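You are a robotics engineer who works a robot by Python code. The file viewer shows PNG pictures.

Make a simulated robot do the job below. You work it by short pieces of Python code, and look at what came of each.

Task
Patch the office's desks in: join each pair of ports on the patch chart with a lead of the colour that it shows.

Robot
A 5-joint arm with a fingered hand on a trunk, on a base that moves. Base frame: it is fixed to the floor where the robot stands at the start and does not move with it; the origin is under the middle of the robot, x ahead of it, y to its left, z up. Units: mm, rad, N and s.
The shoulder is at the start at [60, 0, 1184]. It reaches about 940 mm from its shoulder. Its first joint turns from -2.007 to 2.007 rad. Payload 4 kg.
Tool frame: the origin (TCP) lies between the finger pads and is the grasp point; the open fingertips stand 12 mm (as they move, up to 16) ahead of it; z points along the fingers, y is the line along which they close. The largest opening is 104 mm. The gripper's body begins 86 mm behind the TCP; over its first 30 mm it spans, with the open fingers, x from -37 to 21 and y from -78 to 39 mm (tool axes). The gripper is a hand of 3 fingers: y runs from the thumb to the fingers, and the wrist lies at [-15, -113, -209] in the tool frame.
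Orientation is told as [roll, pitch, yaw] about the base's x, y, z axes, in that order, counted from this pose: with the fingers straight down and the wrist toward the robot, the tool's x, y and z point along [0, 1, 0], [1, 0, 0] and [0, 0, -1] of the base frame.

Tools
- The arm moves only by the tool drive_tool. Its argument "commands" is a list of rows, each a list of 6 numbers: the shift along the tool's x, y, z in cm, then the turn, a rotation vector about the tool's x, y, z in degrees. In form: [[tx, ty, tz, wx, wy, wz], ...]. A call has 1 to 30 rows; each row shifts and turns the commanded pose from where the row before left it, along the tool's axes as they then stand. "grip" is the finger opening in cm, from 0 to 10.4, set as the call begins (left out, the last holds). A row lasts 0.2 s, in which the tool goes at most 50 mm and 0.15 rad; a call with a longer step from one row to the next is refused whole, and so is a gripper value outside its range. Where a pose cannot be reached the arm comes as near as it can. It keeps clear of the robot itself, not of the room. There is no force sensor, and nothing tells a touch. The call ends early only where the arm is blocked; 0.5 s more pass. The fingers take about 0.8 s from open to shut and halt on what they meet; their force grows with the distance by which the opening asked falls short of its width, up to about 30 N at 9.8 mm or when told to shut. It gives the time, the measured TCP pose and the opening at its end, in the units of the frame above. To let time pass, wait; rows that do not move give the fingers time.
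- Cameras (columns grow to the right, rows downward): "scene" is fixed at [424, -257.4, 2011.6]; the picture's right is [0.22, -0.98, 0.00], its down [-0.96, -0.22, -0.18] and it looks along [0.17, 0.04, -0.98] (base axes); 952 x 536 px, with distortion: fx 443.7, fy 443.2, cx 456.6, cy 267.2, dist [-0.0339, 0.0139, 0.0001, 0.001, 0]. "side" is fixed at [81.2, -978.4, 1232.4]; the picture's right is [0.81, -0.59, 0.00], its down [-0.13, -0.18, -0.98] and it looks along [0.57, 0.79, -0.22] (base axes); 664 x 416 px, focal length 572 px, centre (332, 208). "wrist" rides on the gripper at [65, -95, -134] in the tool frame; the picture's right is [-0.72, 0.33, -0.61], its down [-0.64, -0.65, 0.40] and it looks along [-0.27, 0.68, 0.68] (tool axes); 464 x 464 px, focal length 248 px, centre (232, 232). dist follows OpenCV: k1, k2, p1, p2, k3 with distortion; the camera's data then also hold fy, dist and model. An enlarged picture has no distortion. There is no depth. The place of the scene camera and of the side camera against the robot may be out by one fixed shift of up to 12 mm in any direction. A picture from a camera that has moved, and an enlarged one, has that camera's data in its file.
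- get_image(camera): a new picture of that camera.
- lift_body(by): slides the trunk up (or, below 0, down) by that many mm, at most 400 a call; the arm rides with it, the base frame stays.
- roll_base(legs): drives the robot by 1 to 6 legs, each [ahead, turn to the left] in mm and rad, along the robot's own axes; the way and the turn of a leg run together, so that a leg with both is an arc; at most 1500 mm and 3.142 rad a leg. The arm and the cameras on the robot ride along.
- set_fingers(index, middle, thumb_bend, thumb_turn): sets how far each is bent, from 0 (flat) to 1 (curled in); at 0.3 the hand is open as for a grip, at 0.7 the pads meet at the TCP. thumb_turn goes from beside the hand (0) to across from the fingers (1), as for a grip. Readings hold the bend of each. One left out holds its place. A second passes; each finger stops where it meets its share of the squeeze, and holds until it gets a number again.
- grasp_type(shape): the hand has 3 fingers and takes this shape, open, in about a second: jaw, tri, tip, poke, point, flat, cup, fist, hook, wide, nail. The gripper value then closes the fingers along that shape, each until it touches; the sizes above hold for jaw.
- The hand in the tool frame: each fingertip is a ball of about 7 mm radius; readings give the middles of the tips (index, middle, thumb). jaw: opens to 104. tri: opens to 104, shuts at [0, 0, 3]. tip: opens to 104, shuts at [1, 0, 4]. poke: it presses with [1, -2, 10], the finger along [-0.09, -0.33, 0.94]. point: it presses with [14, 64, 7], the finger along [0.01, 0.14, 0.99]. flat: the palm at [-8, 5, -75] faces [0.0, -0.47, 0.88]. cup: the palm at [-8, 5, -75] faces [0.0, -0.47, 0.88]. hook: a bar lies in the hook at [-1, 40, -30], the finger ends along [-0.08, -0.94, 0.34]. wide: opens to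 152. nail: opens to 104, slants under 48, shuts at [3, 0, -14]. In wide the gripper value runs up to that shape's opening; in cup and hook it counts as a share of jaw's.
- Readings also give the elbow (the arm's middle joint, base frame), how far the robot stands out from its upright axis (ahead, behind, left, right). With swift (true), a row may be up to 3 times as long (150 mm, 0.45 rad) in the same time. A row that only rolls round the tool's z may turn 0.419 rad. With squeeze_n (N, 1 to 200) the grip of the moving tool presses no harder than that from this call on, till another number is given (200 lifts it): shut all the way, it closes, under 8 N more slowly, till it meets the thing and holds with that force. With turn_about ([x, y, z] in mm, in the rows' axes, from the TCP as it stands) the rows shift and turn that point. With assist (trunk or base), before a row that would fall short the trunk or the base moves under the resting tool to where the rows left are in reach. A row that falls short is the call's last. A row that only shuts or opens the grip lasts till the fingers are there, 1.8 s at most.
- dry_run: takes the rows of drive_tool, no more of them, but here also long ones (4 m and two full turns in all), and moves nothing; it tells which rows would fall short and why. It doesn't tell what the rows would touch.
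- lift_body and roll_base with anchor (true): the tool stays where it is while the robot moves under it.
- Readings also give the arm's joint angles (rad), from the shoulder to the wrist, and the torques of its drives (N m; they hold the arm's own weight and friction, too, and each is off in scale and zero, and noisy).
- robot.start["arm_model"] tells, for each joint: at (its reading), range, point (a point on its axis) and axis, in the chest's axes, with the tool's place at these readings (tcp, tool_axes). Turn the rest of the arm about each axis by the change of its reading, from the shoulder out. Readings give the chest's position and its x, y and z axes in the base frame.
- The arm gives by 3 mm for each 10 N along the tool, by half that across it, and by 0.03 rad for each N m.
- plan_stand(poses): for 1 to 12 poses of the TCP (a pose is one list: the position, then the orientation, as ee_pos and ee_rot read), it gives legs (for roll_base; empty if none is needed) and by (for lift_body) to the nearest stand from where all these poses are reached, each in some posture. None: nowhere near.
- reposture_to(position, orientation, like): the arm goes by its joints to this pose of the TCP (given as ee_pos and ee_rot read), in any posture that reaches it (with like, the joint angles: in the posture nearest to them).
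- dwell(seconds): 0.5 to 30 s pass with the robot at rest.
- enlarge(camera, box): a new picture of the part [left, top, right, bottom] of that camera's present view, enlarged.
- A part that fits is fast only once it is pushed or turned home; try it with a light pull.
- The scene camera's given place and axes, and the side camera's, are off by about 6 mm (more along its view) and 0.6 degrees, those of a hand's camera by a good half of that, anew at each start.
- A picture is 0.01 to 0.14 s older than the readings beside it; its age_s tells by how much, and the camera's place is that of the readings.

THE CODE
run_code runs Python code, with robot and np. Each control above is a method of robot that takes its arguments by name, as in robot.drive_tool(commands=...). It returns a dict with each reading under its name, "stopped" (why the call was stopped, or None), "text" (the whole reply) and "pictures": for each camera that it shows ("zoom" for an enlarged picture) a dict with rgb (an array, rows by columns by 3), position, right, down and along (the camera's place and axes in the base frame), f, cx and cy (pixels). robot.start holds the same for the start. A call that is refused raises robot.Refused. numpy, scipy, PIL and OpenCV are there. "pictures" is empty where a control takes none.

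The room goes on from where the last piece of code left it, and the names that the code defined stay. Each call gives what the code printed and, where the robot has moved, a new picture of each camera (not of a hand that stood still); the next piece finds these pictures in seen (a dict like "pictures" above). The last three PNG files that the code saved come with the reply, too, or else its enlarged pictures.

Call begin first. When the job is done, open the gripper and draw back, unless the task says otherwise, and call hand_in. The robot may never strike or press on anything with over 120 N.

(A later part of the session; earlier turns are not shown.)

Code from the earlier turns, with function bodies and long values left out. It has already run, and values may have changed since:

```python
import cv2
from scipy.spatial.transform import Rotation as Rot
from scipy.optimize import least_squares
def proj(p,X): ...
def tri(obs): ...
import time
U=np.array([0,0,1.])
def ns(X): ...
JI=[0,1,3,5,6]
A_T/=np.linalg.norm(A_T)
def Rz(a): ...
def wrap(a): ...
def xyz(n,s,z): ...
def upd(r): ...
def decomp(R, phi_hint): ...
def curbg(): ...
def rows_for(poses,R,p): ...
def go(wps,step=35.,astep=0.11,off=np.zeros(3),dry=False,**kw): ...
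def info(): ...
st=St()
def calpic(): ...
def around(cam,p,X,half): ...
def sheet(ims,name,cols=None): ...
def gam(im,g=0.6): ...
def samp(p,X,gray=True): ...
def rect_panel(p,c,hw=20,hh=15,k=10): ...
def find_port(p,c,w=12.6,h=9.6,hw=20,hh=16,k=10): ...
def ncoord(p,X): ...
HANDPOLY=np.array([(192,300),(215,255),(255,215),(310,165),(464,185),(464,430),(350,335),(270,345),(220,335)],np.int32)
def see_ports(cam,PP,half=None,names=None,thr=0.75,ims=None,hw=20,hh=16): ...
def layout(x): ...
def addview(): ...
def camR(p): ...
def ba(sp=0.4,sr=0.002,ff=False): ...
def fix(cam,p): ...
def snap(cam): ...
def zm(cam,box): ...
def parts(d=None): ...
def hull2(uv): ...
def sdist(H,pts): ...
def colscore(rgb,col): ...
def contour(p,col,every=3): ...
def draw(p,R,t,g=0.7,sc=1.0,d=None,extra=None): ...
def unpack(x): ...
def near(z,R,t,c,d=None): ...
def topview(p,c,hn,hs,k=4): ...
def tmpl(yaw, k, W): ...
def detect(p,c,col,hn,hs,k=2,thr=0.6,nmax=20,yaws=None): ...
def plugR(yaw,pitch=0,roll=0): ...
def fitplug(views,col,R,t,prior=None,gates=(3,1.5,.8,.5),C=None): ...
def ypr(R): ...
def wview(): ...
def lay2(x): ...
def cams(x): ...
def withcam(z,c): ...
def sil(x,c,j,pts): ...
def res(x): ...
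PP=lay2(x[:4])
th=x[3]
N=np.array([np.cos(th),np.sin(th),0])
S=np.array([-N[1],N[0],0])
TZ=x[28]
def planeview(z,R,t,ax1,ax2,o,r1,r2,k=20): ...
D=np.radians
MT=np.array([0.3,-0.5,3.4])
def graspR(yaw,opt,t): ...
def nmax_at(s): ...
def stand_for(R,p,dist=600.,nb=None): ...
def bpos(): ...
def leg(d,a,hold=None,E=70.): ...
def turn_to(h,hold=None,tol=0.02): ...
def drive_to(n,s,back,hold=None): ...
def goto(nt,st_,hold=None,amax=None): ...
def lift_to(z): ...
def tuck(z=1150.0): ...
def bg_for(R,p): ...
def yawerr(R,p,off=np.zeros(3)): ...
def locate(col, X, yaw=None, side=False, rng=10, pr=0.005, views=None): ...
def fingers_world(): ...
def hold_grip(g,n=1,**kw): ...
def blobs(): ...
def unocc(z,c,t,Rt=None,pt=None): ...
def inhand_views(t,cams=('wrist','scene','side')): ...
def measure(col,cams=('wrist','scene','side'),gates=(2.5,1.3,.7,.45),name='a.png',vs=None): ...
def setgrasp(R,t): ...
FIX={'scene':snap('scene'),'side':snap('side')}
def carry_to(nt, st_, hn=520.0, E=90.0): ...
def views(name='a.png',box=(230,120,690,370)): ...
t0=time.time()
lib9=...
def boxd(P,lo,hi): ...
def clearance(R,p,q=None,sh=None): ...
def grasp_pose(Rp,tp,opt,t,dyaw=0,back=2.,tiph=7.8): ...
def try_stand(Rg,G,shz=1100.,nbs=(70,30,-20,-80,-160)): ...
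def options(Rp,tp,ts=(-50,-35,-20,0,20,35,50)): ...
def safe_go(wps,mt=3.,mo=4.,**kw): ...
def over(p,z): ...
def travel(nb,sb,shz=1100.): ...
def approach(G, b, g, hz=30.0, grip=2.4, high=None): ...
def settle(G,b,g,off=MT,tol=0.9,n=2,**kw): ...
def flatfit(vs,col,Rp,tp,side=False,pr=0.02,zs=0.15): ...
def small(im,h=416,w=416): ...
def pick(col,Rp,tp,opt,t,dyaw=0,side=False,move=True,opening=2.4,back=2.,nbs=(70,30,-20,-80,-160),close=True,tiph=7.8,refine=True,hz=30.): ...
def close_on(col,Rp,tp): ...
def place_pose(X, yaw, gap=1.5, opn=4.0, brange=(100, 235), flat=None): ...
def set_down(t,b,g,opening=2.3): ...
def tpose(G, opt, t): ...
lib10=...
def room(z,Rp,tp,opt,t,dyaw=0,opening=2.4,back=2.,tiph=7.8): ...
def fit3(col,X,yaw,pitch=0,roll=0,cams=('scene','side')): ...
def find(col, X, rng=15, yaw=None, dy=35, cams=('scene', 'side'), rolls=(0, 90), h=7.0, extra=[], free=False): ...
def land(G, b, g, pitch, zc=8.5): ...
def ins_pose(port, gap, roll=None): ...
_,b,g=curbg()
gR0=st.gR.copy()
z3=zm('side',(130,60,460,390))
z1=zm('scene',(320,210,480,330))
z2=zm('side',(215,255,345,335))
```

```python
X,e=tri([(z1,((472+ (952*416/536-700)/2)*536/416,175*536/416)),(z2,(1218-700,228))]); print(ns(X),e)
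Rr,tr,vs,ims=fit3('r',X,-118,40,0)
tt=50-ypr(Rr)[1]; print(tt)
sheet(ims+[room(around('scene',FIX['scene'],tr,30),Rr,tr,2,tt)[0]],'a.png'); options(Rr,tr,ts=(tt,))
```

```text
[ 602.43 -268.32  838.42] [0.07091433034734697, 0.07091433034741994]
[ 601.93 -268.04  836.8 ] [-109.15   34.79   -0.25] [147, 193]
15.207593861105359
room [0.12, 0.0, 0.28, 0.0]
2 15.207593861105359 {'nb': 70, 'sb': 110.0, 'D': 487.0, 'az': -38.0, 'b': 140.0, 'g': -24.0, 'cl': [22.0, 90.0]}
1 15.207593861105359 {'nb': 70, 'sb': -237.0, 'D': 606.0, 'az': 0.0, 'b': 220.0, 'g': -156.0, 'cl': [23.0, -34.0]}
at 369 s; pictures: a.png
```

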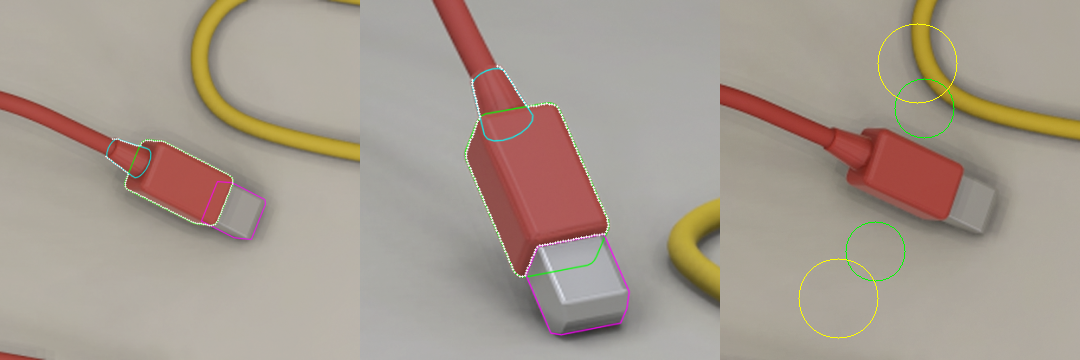

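```python
lib9=lib9.replace("G=(tp-back*d)*[1,1,0]+U*max(TZ+tiph,tp[2]+0.5); return Rg,G","G=tp-back*Rp[:,0]; G[2]=max(TZ+tiph,G[2]); return Rg,G"); exec(lib9)
lib10=lib10.replace("hold_grip(0); setgrasp","hold_grip(0,squeeze_n=SQ); setgrasp").replace("measure(col,cams=('wrist',),name=None); st.pims","measure(col,cams=st.mcams,name=None); st.pims"); exec(lib10); SQ=12; st.mcams=('wrist','scene','side')
pick('r',Rr,tr,2,tt,refine=False,back=1); print(st.tips)
def need(port):
    Rh,t,Rp=ins_pose(port,-13); a=Rh@A_T; phi,b,g=decomp(Rh,np.arctan2(a[1],a[0])); o=stand_for(Rh,t-Rh@st.gt,nb=70)
    print('need az %.1f b %.1f g %.1f'%(np.degrees(wrap(phi-th)),np.degrees(b),np.degrees(g)),'stand',np.round(o)); return o
need('UP')
```

```text
at grasp err [ 1.44 -0.37  0.47]
opening 9.6
plug [ 603.78 -268.25  861.2 ] ypr [-108.49   32.32   -3.31] in tool [ 0.55 -0.06  4.31] n [81, 45, 128] rms [0.23, 0.08, 0.12] sd [0.62 0.22 0.21 0.05 0.05 0.05]
[[  0.8  10.4   4. ]
 [ -8.5  -3.  -57.7]
 [ -0.1 -13.1   3.3]]
need az 46.7 b 120.0 g -58.2 stand [  70. -749.  669.]
at 386 s; pictures: scene, wrist, side, a.png
```

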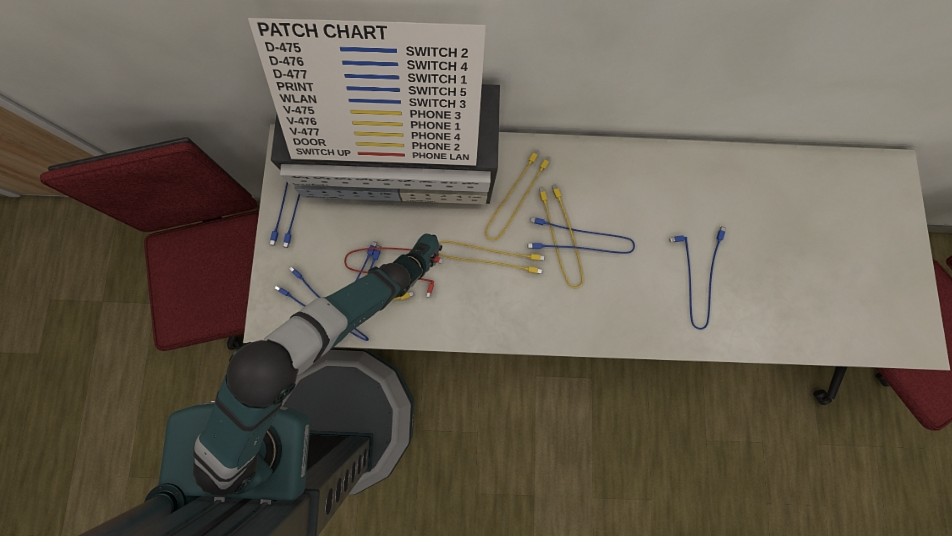

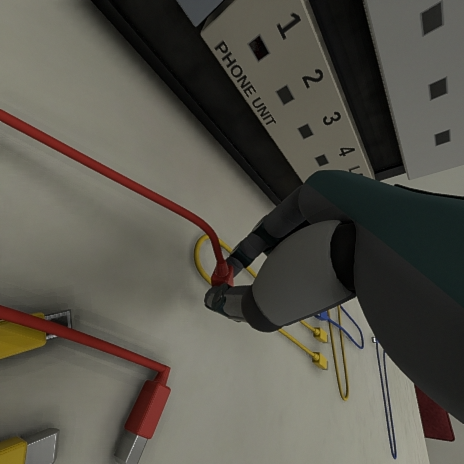

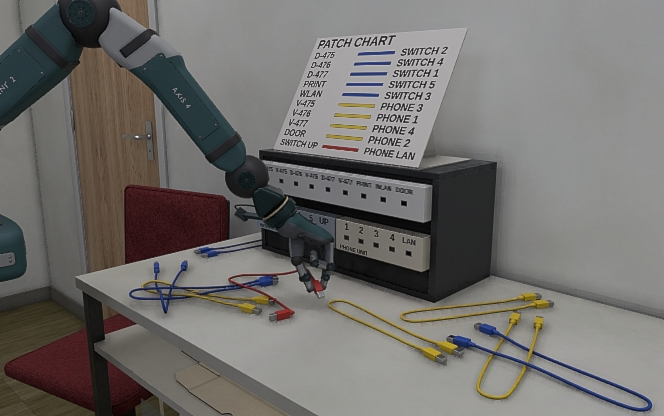

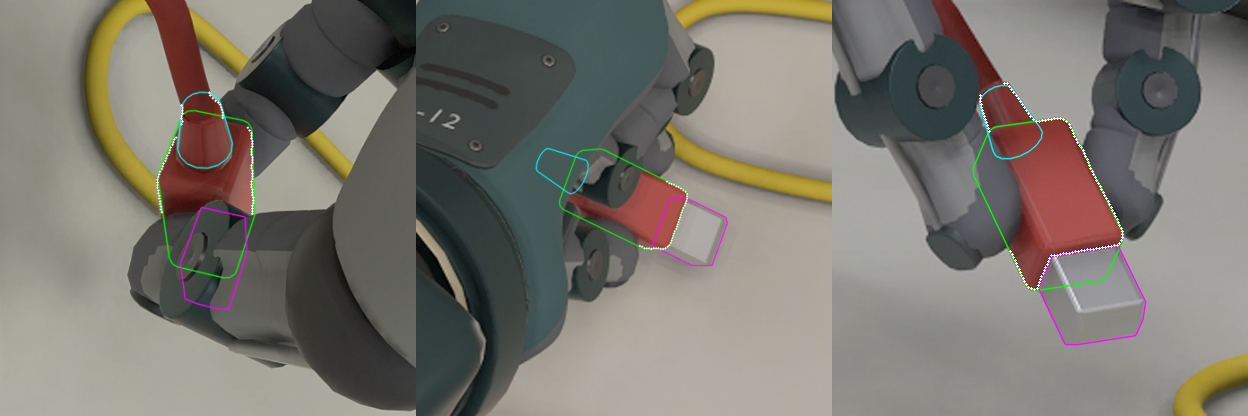

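```python
gR0=st.gR.copy()
for sq in (12,8,5,7):
    hold_grip(0,n=5,squeeze_n=sq); print(sq,st.r['opening'],st.r['bend'],st.tips.ravel())
    measure('r',cams=('wrist','side'),name=None); print(np.degrees(Rot.from_matrix(gR0.T@st.gR).as_rotvec()))
sheet(st.ims,'a.png')
```

```text
12 9.2 [0.66, 1.0, 0.66, 1.0] [  0.8  10.4   4.   -8.5  -3.  -57.7  -0.1 -13.1   3.3]
plug [ 604.01 -268.2   860.93] ypr [-108.27   32.87   -2.99] in tool [0.69 0.06 4.45] n [81, 130] rms [0.23, 0.11] sd [0.69 0.24 0.24 0.07 0.09 0.05]
[0.3  0.53 0.28]
8 8.6 [0.65, 1.0, 0.66, 1.0] [  0.8  10.4   4.   -7.8  -2.  -58.7  -0.1 -13.1   3.3]
plug [ 603.95 -268.32  860.73] ypr [-108.92   32.62   -3.17] in tool [0.61 0.03 4.67] n [80, 129] rms [0.21, 0.1] sd [0.69 0.25 0.24 0.07 0.1  0.05]
[ 0.47  0.32 -0.28]
5 9.0 [0.65, 1.0, 0.66, 1.0] [  0.3  11.8   3.8  -7.9  -2.8 -58.1  -0.2 -14.2   2.8]
plug [ 604.08 -268.35  860.76] ypr [-108.58   32.67   -1.96] in tool [0.71 0.15 4.62] n [88, 131] rms [0.23, 0.11] sd [0.67 0.23 0.23 0.07 0.09 0.04]
[1.49 0.35 0.01]
7 8.7 [0.65, 1.0, 0.66, 1.0] [  0.4  11.7   5.3  -7.9  -2.8 -58.1  -0.2 -13.2   3.2]
plug [ 604.35 -268.24  860.59] ypr [-108.88   32.91   -3.78] in tool [0.94 0.38 4.73] n [83, 130] rms [0.22, 0.11] sd [0.67 0.24 0.24 0.07 0.09 0.05]
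[-0.17  0.6  -0.23]
at 391 s; pictures: scene, wrist, side, a.png
```

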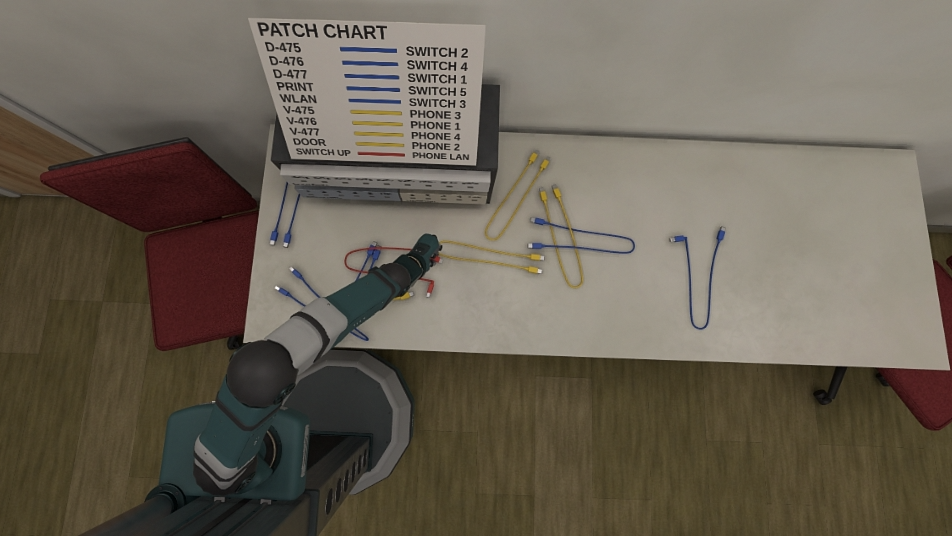

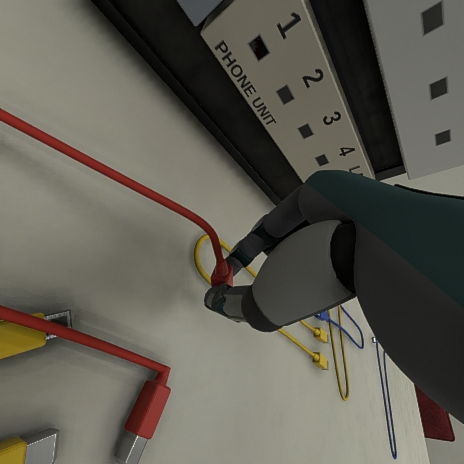

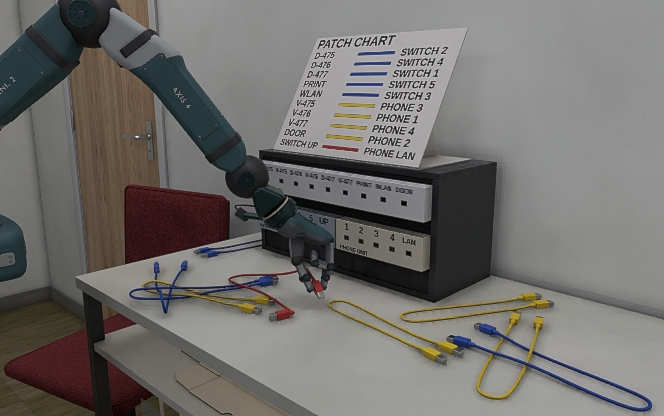

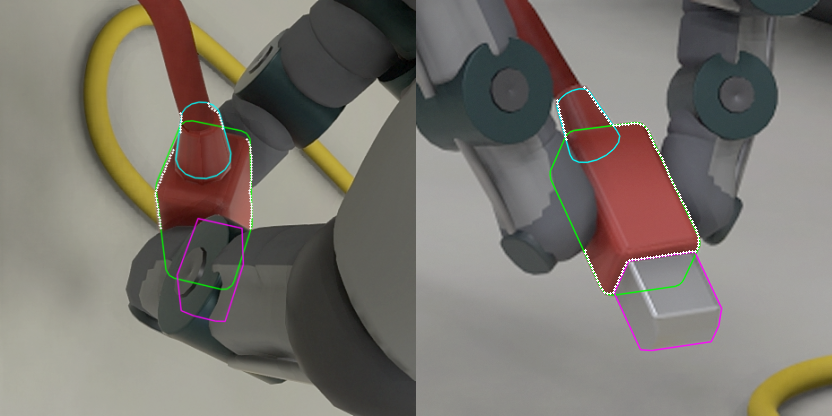

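```python
lib12=r'''
def leg(d,a,hold=None,E=45.):
    if abs(d)<1.5 and abs(a)<0.004: return
    if hold is None:
        r=upd(robot.roll_base(legs=[[float(d),float(a)]]))
        if r.get('stopped') or 'cut short' in r['text']: raise RuntimeError('base: '+r['text'][-200:])
        return
    hp=hold() if callable(hold) else hold
    if d==0 and abs(a)>0.03:
        h1=st.h+a; stall=0
        while abs(wrap(h1-st.h))>0.03 and stall<3:
            if np.linalg.norm(hp-st.p)>25: go([(hp,None,None)],step=20)
            h0=st.h; r=upd(robot.roll_base(legs=[[0,float(wrap(h1-st.h))]],anchor=True))
            if r.get('stopped'): raise RuntimeError('base: '+r['text'][-200:])
            stall=stall+1 if abs(wrap(st.h-h0))<0.02 else 0
        a=wrap(h1-st.h)
        if abs(a)<0.006: return
    rad=np.linalg.norm((hp-st.chest)[:2]); n=max(1,int(np.ceil((abs(d)+abs(a)*rad)/(2*E))))
    for i in range(n):
        c=st.chest*[1,1,0]; f=np.array([np.cos(st.h),np.sin(st.h),0]); ps=Rz(-a/n/2)@(hp-c)+c-f*d/n/2
        if np.linalg.norm(ps-st.p)>25: go([(ps,None,None)],step=25)
        leg(d/n,a/n)
        if st.holding and st.r['opening']<5: raise RuntimeError('lost on the way')
'''
exec(lib12); st.holding=True; SQ=10
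hold_grip(0,squeeze_n=SQ)
safe_go([(xyz(570,-260,900),D(130),D(-40)),(xyz(540,-250,925),D(120),D(-58))],step=15,astep=0.06)
t0=time.time(); goto(70,-749,hold=st.p.copy(),amax=D(64)); print(time.time()-t0); info()
gR0=st.gR.copy(); measure('r',cams=('wrist','scene')); print(np.degrees(Rot.from_matrix(gR0.T@st.gR).as_rotvec())); need('UP')
```

```text
Traceback (most recent call last):
  File "code50", line 28, in <module>
    t0=time.time(); goto(70,-749,hold=st.p.copy(),amax=D(64)); print(time.time()-t0); info()
                    ~~~~^^^^^^^^^^^^^^^^^^^^^^^^^^^^^^^^^^^^^
RuntimeError: out of reach at [ 539.03 -248.17  924.3 ] q=[-1.97  0.88  0.    1.46  0.   -0.25 -0.98] D=567
at 469 s; pictures: scene, wrist, side
```

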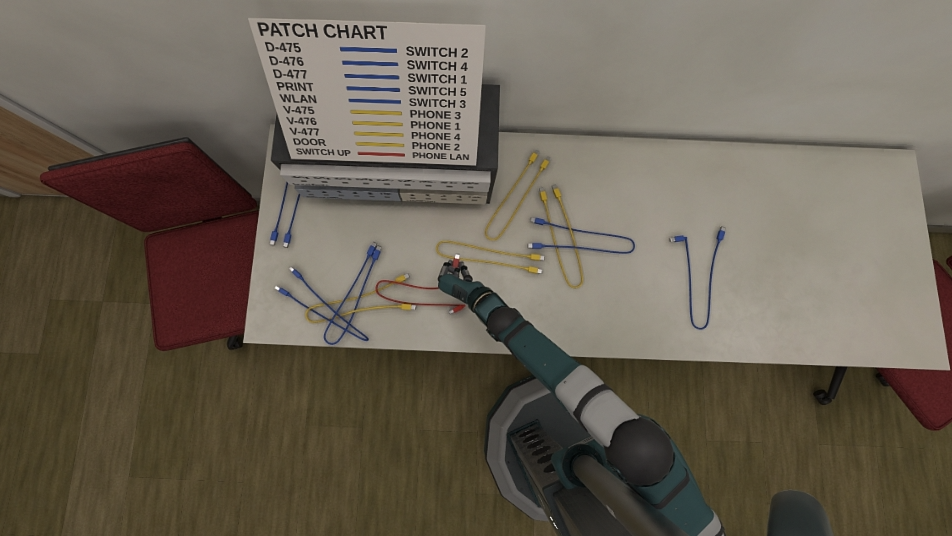

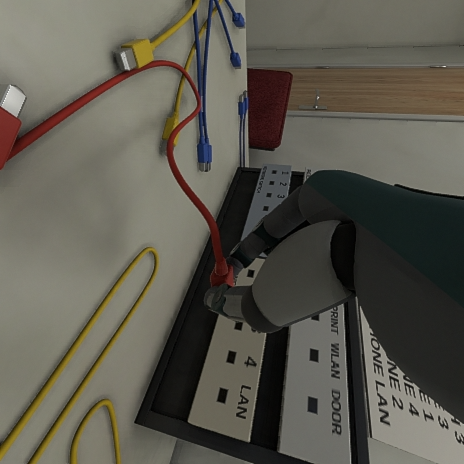

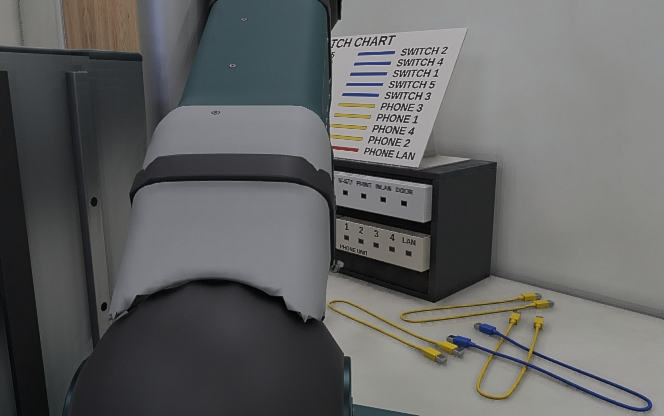

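```python
info(); print(bpos())
hp=st.p.copy(); turn_to(D(-35),hp); goto(70,-749,hold=hp,amax=D(50)); info(); print(bpos())
gR0=st.gR.copy(); measure('r',cams=('wrist','scene')); print(np.degrees(Rot.from_matrix(gR0.T@st.gR).as_rotvec())); need('UP')
```

```text
t 469.3 tcp(nsz) [ 577.67 -324.19  924.  ] phi,beta,gam [ 52.73 119.79 -56.16] base [   0.4  -748.93 1101.1 ] h -54.0 open 9.2 q [-1.86  0.82  1.58 -0.31 -0.98]
(np.float64(0.4044058812529345), np.float64(-748.9336662588238), np.float64(-1.1164688112386534))
t 483.2 tcp(nsz) [ 614.15 -324.6   924.1 ] phi,beta,gam [ 53.09 119.37 -56.61] base [  69.57 -748.78 1099.4 ] h 10.0 open 9.1 q [-0.75  0.64  1.94 -0.5  -0.99]
(np.float64(69.5708501457058), np.float64(-748.7820489368077), np.float64(0.0009326398807831815))
plug [ 617.26 -325.27  920.69] ypr [-9.   -1.22  3.08] in tool [ 0.3  -0.71  4.6 ] n [101, 56] rms [0.16, 0.13] sd [0.55 0.34 0.43 0.06 0.07 0.06]
[ 1.9  -2.58 -4.4 ]
need az 51.5 b 122.5 g -57.7 stand [  70. -866.  763.]
at 483 s; pictures: scene, wrist, side, a.png
```

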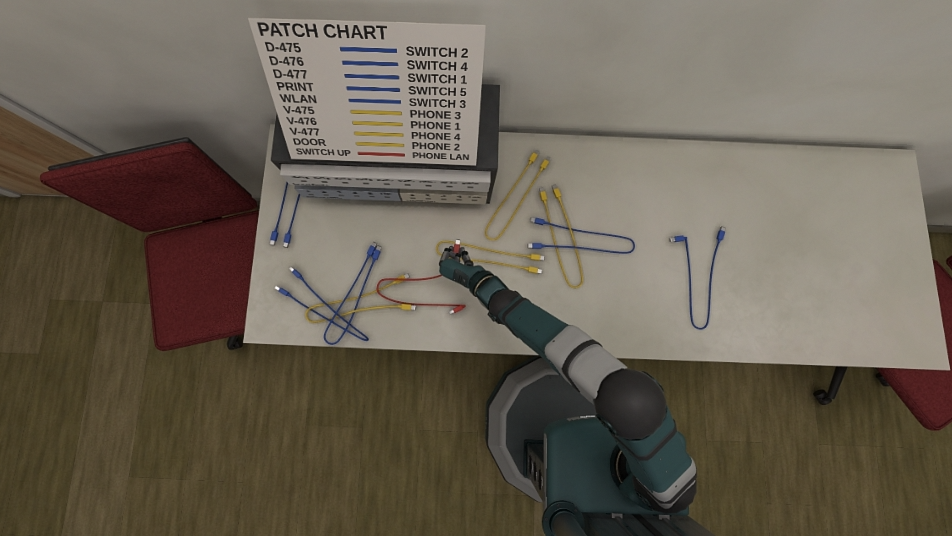

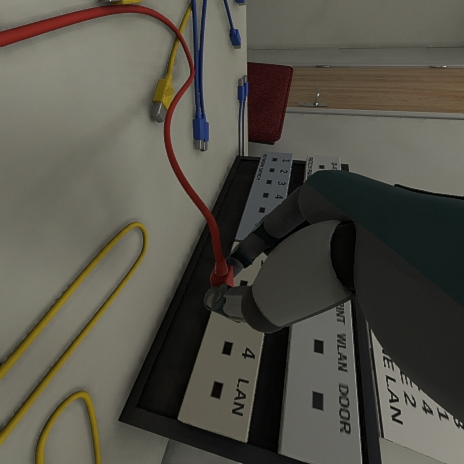

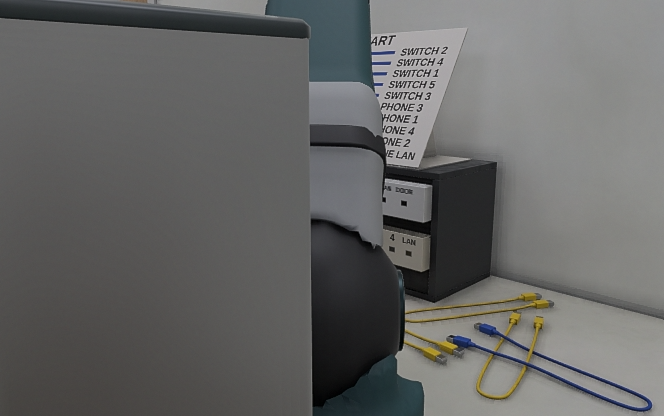

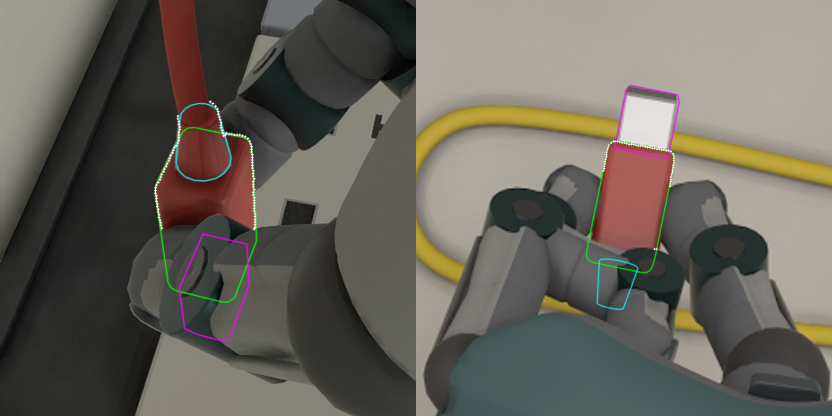

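```python
lib13=r'''
def ins_bg(port,gap):
    Rh,t,Rp=ins_pose(port,gap); a=Rh@A_T; phi,b,g=decomp(Rh,np.arctan2(a[1],a[0])); return b,g
def tipoff(): return st.gt+st.gR[:,0]*26.
def goto_gap(port,gap,d=(0,0),step=15,bg=None,**kw):
    b,g=bg or ins_bg(port,gap); X=PP[port]-N*gap+S*d[0]+U*d[1]
    return safe_go([(X,b,g)],off=tipoff(),step=step,astep=0.06,mo=0,**kw)
def register(near_port,nmax=4):
    # place of the hand camera from the ports that it sees
    p=snap('wrist'); names=sorted([k for k in PP if k not in USED],key=lambda k:np.linalg.norm(PP[k]-PP[near_port])); obs=[]
    for k in names:
        if len(obs)>=nmax: break
        X=PP[k]; dd=(X-p['position'])@p['along']
        if dd<40: continue
        u,v=proj(p,X)
        if not(14<u<450 and 14<v<450) or cv2.pointPolygonTest(HANDPOLY,(float(u),float(v)),True)>-10: continue
        if np.linalg.norm(X-p['position'])>330: continue
        z=around('wrist',p,X,max(20,14*p['f']/dd*np.linalg.norm(X-p['position'])/dd)); Xf,s_,w_,h_,im=find_port(z,X,hw=11,hh=9)
        if s_>0.8 and abs(w_-13)<0.5 and abs(h_-9)<0.5: obs.append((k,ncoord(z,Xf),ns(Xf-X)[1:]))
    def res(x):
        Rc=Rot.from_rotvec(x[:3]).as_matrix()@camR(p); t=p['position']+x[3:]; out=[x[:3]/0.001,x[3:]/0.5]
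        for k,o,_ in obs: c=Rc.T@(PP[k]-t); out.append((c[:2]/c[2]-o)/0.0003)
        return np.concatenate(out)
    x=least_squares(res,np.zeros(6),x_scale='jac').x
    print('reg',[k for k,_,_ in obs],ns(x[3:]),x[:3]*1000)
    return x
def shifted(z,x):
    z=dict(z); Rc=Rot.from_rotvec(x[:3]).as_matrix()@camR(z); z['right'],z['down'],z['along']=Rc.T; z['position']=z['position']+x[3:]; return z
def aim(col,port,cams=('wrist','scene'),name='a.png',gates=(2.5,1.3,.7,.45)):
    x=register(port); tp=st.p+st.R@st.gt; vs=inhand_views(tp,cams); vs[0]=shifted(vs[0],x)
    R,t=measure(col,vs=vs,name=name,gates=gates); e=ns(t+26*R[:,0]-PP[port]); print('tip from port',e,'ypr',ypr(R))
    return e,ypr(R)
'''
exec(lib13); USED=set()
goto_gap('UP',60); goto_gap('UP',12); info(); gR0=st.gR.copy(); aim('r','UP'); print(np.degrees(Rot.from_matrix(gR0.T@st.gR).as_rotvec())); need('UP')
```

```text
t 487.5 tcp(nsz) [ 708.07 -138.22  917.6 ] phi,beta,gam [ 58.01 122.7  -57.8 ] base [  70.28 -748.8  1099.2 ] h 10.0 open 9.1 q [-0.84  1.17  0.87  0.1  -1.01]
reg ['P1', 'D477'] [ 0.13 -0.32  0.28] [-0.27 -0.34 -0.2 ]
plug [ 712.32 -138.51  914.26] ypr [-1.76  0.9  -0.69] in tool [-0.61 -0.44  5.36] n [92, 63] rms [0.1, 0.08] sd [0.62 0.33 0.34 0.05 0.06 0.07]
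tip from port [-12.22   0.84  -0.95] ypr [-1.76  0.9  -0.69]
[-0.54  0.85  1.67]
need az 49.7 b 121.6 g -58.1 stand [  70. -816.  722.]
at 488 s; pictures: scene, wrist, side, a.png
```

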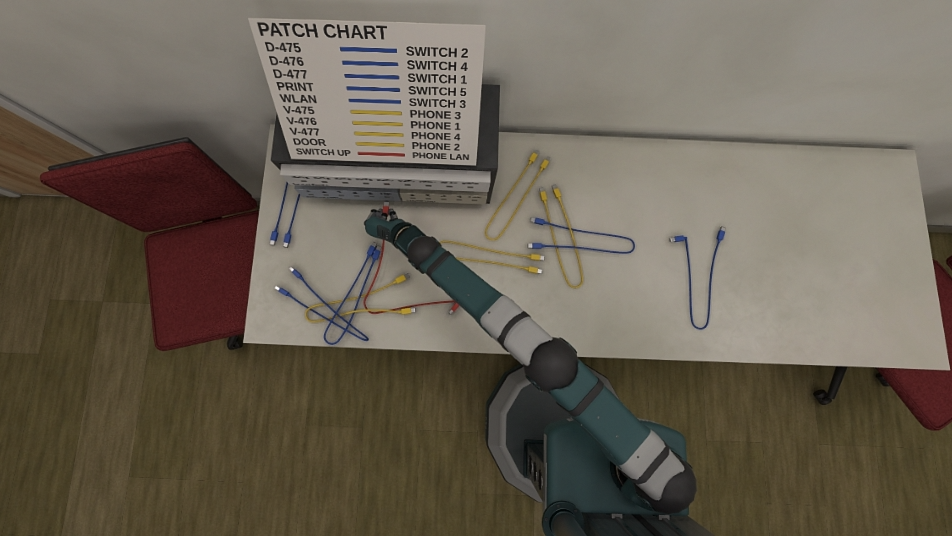

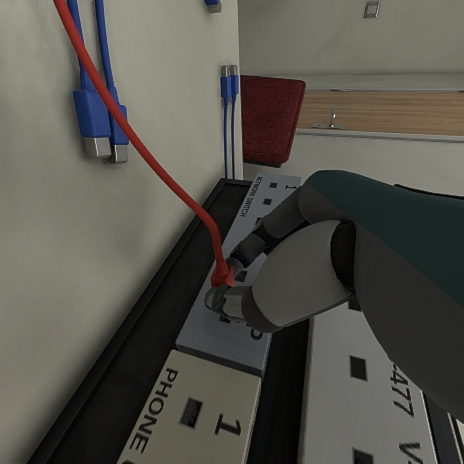

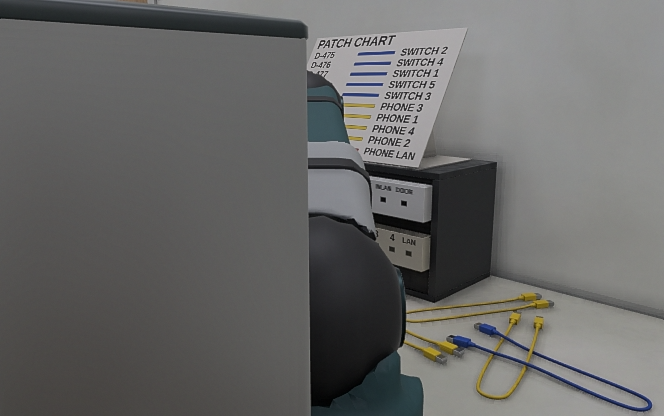

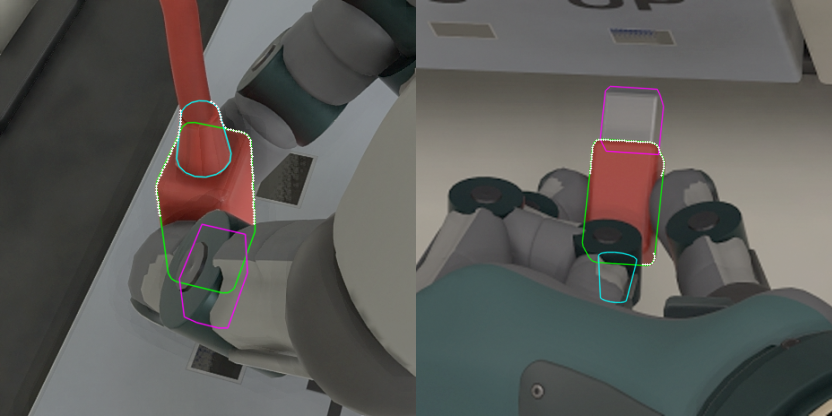

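```python
lib13+=r'''
def nudge(dn,ds,dz,step=3.,bg=None,**kw):
    X=st.p+st.R@tipoff()+xyz(dn,ds,dz); b,g=bg or (None,None)
    return go([(X,b,g)],off=tipoff(),step=step,**kw)
def tq(): return np.array(st.r['joint torques'])[JI]
'''
exec(lib13)
e=np.array([-12.22,0.84,-0.95]); nudge(7,-e[1],-e[2]); e,a=aim('r','UP',name=None); print(tq())
nudge(-1.5-e[0],-e[1],-e[2],step=2); e,a=aim('r','UP'); print(tq())
```

```text
reg ['P1', 'D477'] [ 0.31 -0.33  0.36] [-1.98 -1.11 -0.01]
plug [ 720.   -139.03  915.6 ] ypr [-1.95  1.19 -0.83] in tool [ 0.45 -1.1   4.62] n [94, 61] rms [0.12, 0.11] sd [0.62 0.35 0.33 0.05 0.06 0.07]
tip from port [-4.54  0.23  0.25] ypr [-1.95  1.19 -0.83]
[  0.34 -23.19  -6.78  -0.79   0.05]
reg ['P1', 'D477'] [ 0.17 -0.08 -0.31] [-0.64  0.   -0.04]
plug [ 722.24 -139.15  914.91] ypr [-2.76  0.64 -1.13] in tool [-0.2  -0.58  5.43] n [95, 67] rms [0.12, 0.14] sd [0.64 0.33 0.37 0.06 0.06 0.07]
tip from port [-2.31 -0.25 -0.18] ypr [-2.76  0.64 -1.13]
[  0.1  -23.63  -7.12  -0.93   0.06]
at 489 s; pictures: scene, wrist, side, a.png
```

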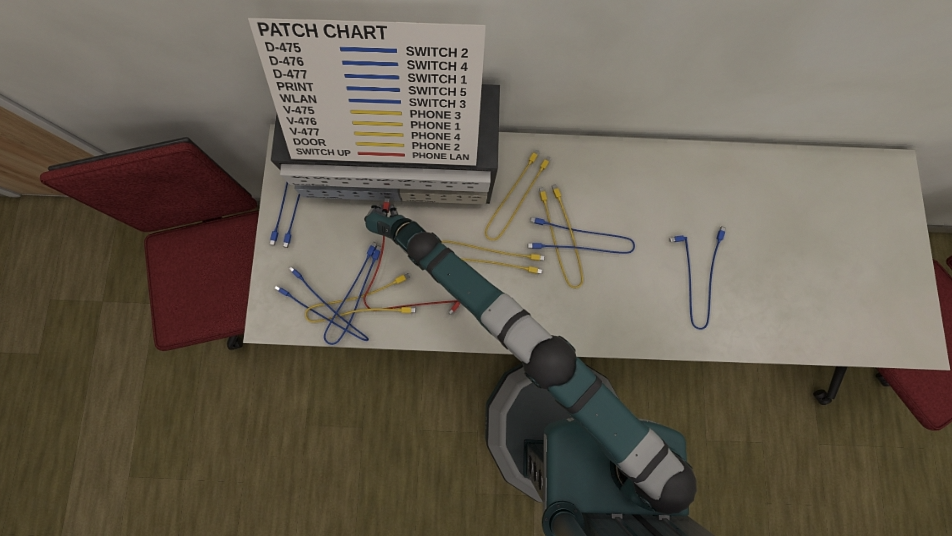

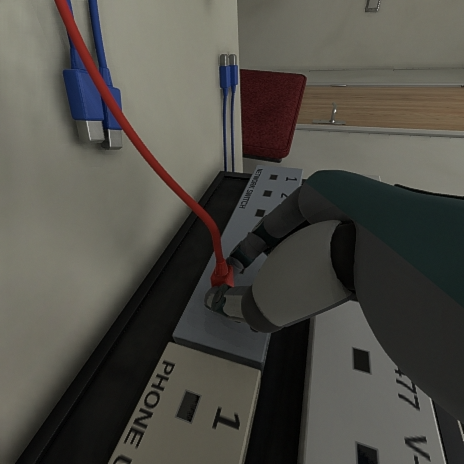

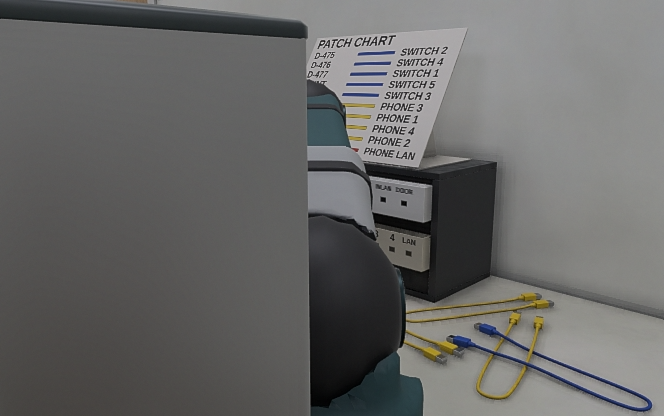

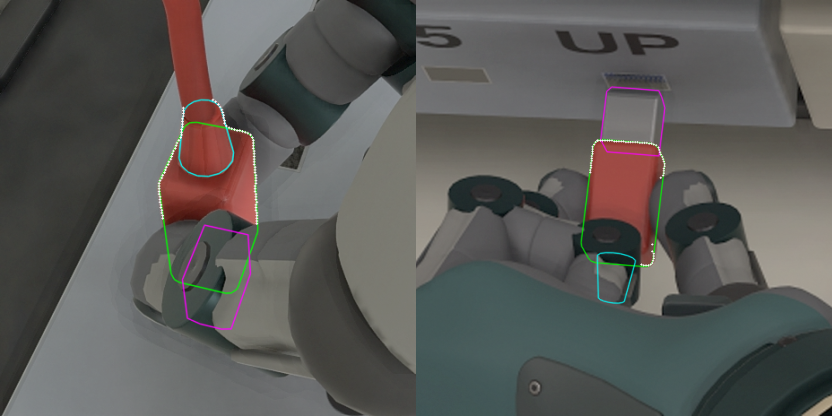

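```python
nudge(6.5,0.3,0.1,step=1.5); e,a=aim('r','UP',name=None); print(tq()); i1=st.ims
if e[0]>3:
    nudge(6,0.2,0,step=1.5); e,a=aim('r','UP',name=None); print(tq())
sheet(i1+st.ims,'a.png',2)
```

```text
reg ['P1', 'S2'] [-0.46 -0.44  0.06] [-0.36 -0.02  0.39]
plug [ 727.69 -138.6   914.92] ypr [-3.58 -0.38 -0.54] in tool [ 0.94 -0.42  4.41] n [100, 65] rms [0.12, 0.18] sd [0.67 0.34 0.41 0.06 0.07 0.07]
tip from port [ 3.12 -0.07  0.29] ypr [-3.58 -0.38 -0.54]
[  1.01 -24.38  -7.01  -1.13   0.01]
reg ['P1', 'S2'] [ 0.13 -0.47  0.51] [-0.52 -0.45 -0.06]
plug [ 731.93 -138.18  915.06] ypr [-5.12 -0.09  0.47] in tool [ 0.03 -0.1   4.01] n [95, 66] rms [0.11, 0.12] sd [0.68 0.33 0.35 0.05 0.06 0.07]
tip from port [ 7.31 -0.34  0.29] ypr [-5.12 -0.09  0.47]
[  2.91 -24.85  -7.65  -1.51  -0.12]
at 492 s; pictures: scene, wrist, side, a.png
```

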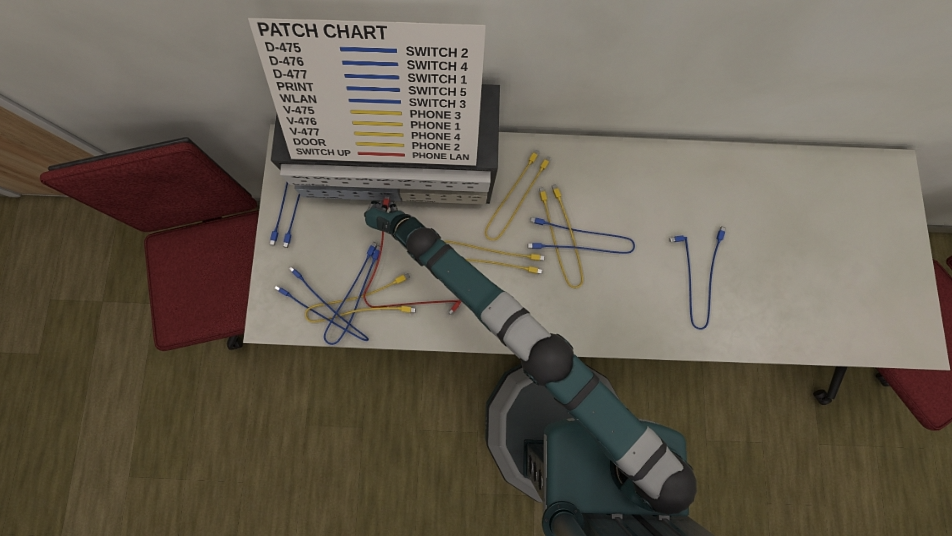

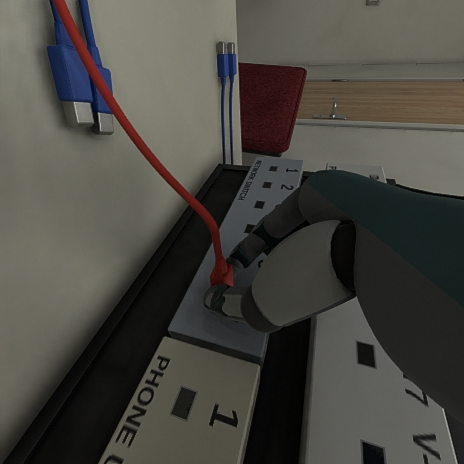

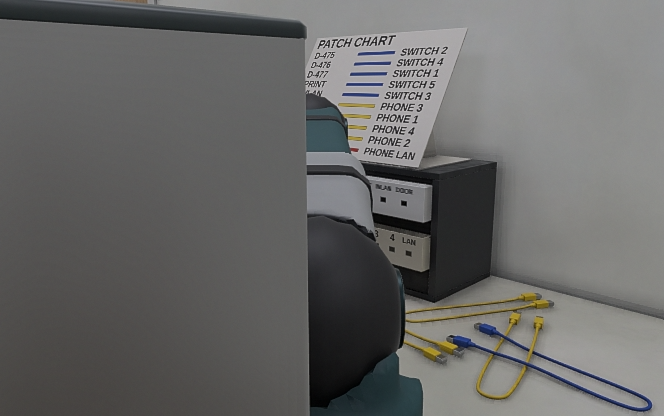

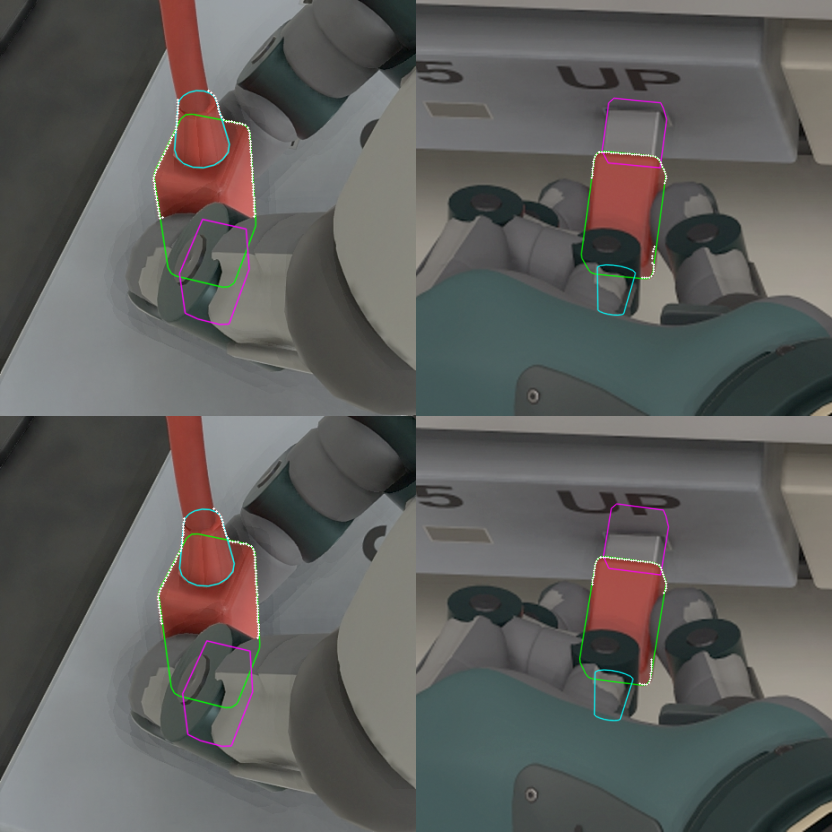

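```python
nudge(3.5,-2.0,0,step=1.5,squeeze_n=16,grip=0); e,a=aim('r','UP',name=None); print(tq(),st.r['opening']); i1=st.ims
nudge(3.5,-0.8*(ns(st.plug[1]-PP['UP'])[1]),0,step=1.5); e,a=aim('r','UP',name=None); print(tq(),st.r['opening'])
sheet(i1+st.ims,'a.png',2)
```

```text
reg ['P1', 'S2'] [ 0.02 -0.93 -0.27] [-0.66  0.05 -0.41]
plug [ 733.51 -140.22  915.05] ypr [-0.33 -0.25  1.88] in tool [ 1.83 -2.04  4.38] n [95, 76] rms [0.12, 0.19] sd [0.65 0.34 0.27 0.05 0.06 0.07]
tip from port [ 8.99 -0.22  0.36] ypr [-0.33 -0.25  1.88]
[  5.75 -24.46  -8.38  -1.52  -0.24] 8.7
reg ['P1', 'S2'] [ 0.16 -0.71  0.52] [-0.62 -0.46 -0.16]
plug [ 736.55 -140.14  914.88] ypr [-0.58 -0.8   1.23] in tool [ 1.51 -1.8   3.96] n [93, 78] rms [0.12, 0.17] sd [0.68 0.33 0.29 0.05 0.06 0.07]
tip from port [12.03 -0.25  0.44] ypr [-0.58 -0.8   1.23]
[  5.94 -24.17  -8.41  -1.52  -0.23] 9.5
at 494 s; pictures: scene, wrist, side, a.png
```

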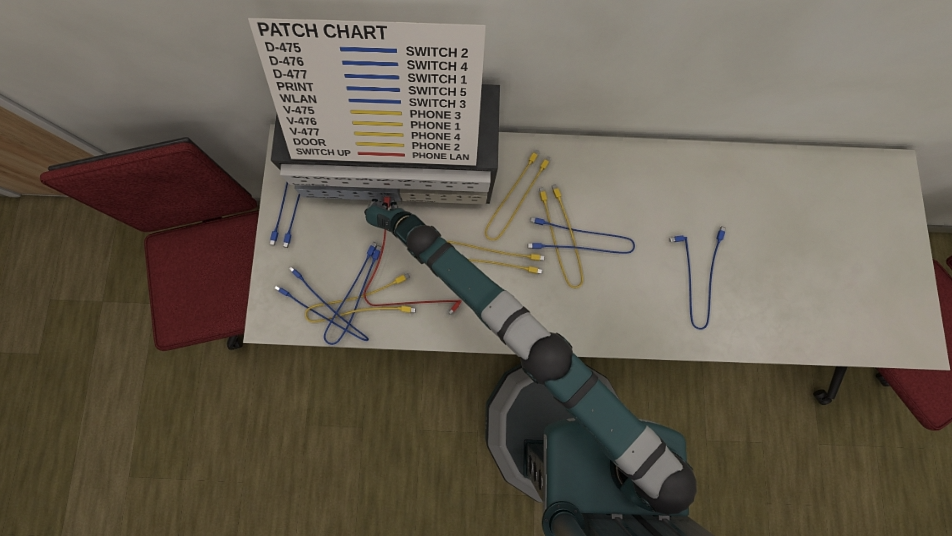

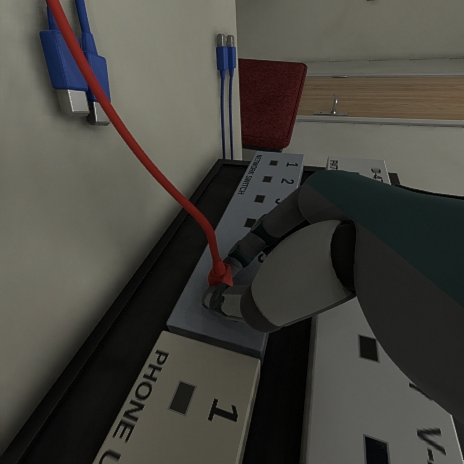

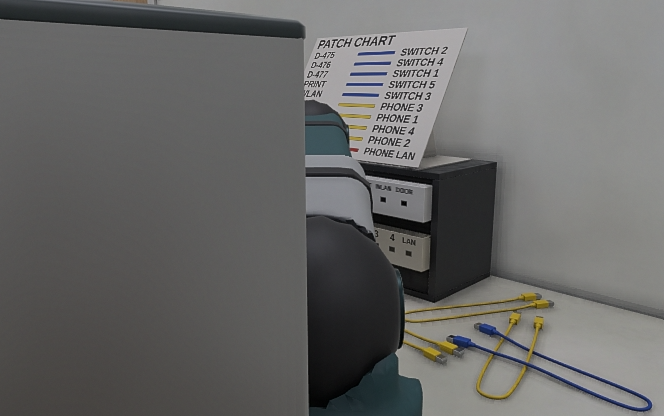

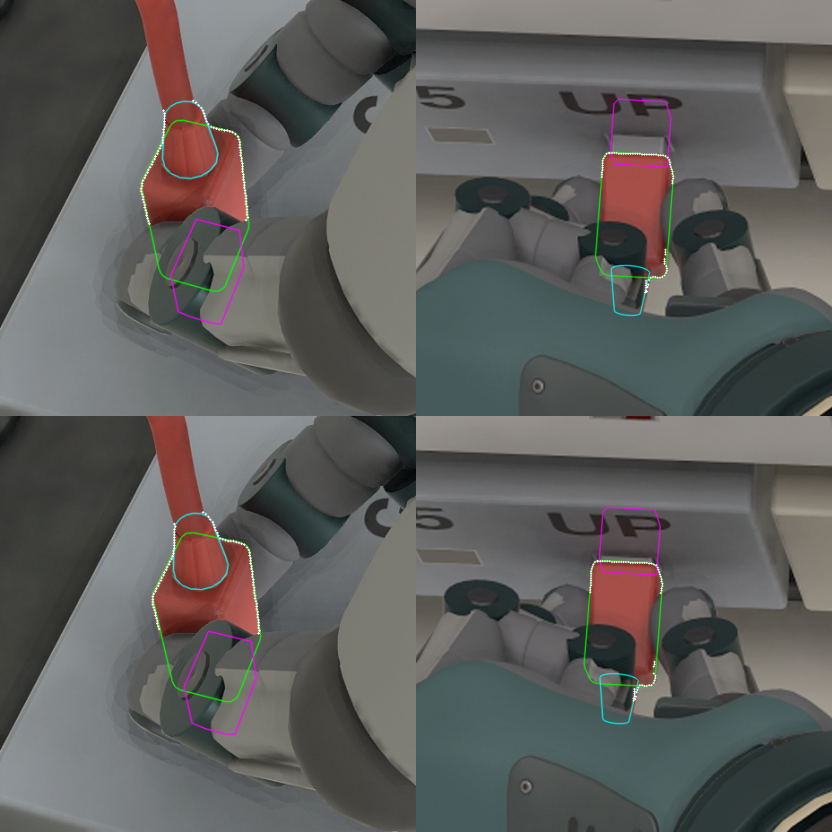

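```python
nudge(2.5,0,0,step=1.3); e,a=aim('r','UP',name=None); print(tq(),st.r['opening']); i1=st.ims
nudge(-5.0,0.8,0,step=1.3); e,a=aim('r','UP',name=None); print(tq(),st.r['opening'])
sheet(i1+st.ims,'a.png',2)
```

```text
reg ['P1', 'S3', 'S2'] [-0.82 -0.77  0.19] [0.06 0.05 0.46]
plug [ 738.09 -140.19  914.96] ypr [-0.58 -0.18  1.66] in tool [ 2.91 -1.49  2.73] n [97, 75] rms [0.12, 0.19] sd [0.7  0.33 0.3  0.05 0.06 0.07]
tip from port [13.57 -0.3   0.24] ypr [-0.58 -0.18  1.66]
[  7.43 -25.15  -9.    -1.87  -0.3 ] 9.6
reg ['P1', 'S2'] [ 0.28 -0.38 -0.73] [-0.03  0.4  -0.76]
plug [ 738.09 -140.27  914.97] ypr [-0.65 -0.63  1.25] in tool [ 1.15 -1.27  5.36] n [93, 74] rms [0.12, 0.15] sd [0.65 0.34 0.32 0.06 0.06 0.07]
tip from port [13.57 -0.41  0.45] ypr [-0.65 -0.63  1.25]
[  1.83 -22.97  -6.93  -0.57   0.01] 9.6
at 496 s; pictures: scene, wrist, side, a.png
```

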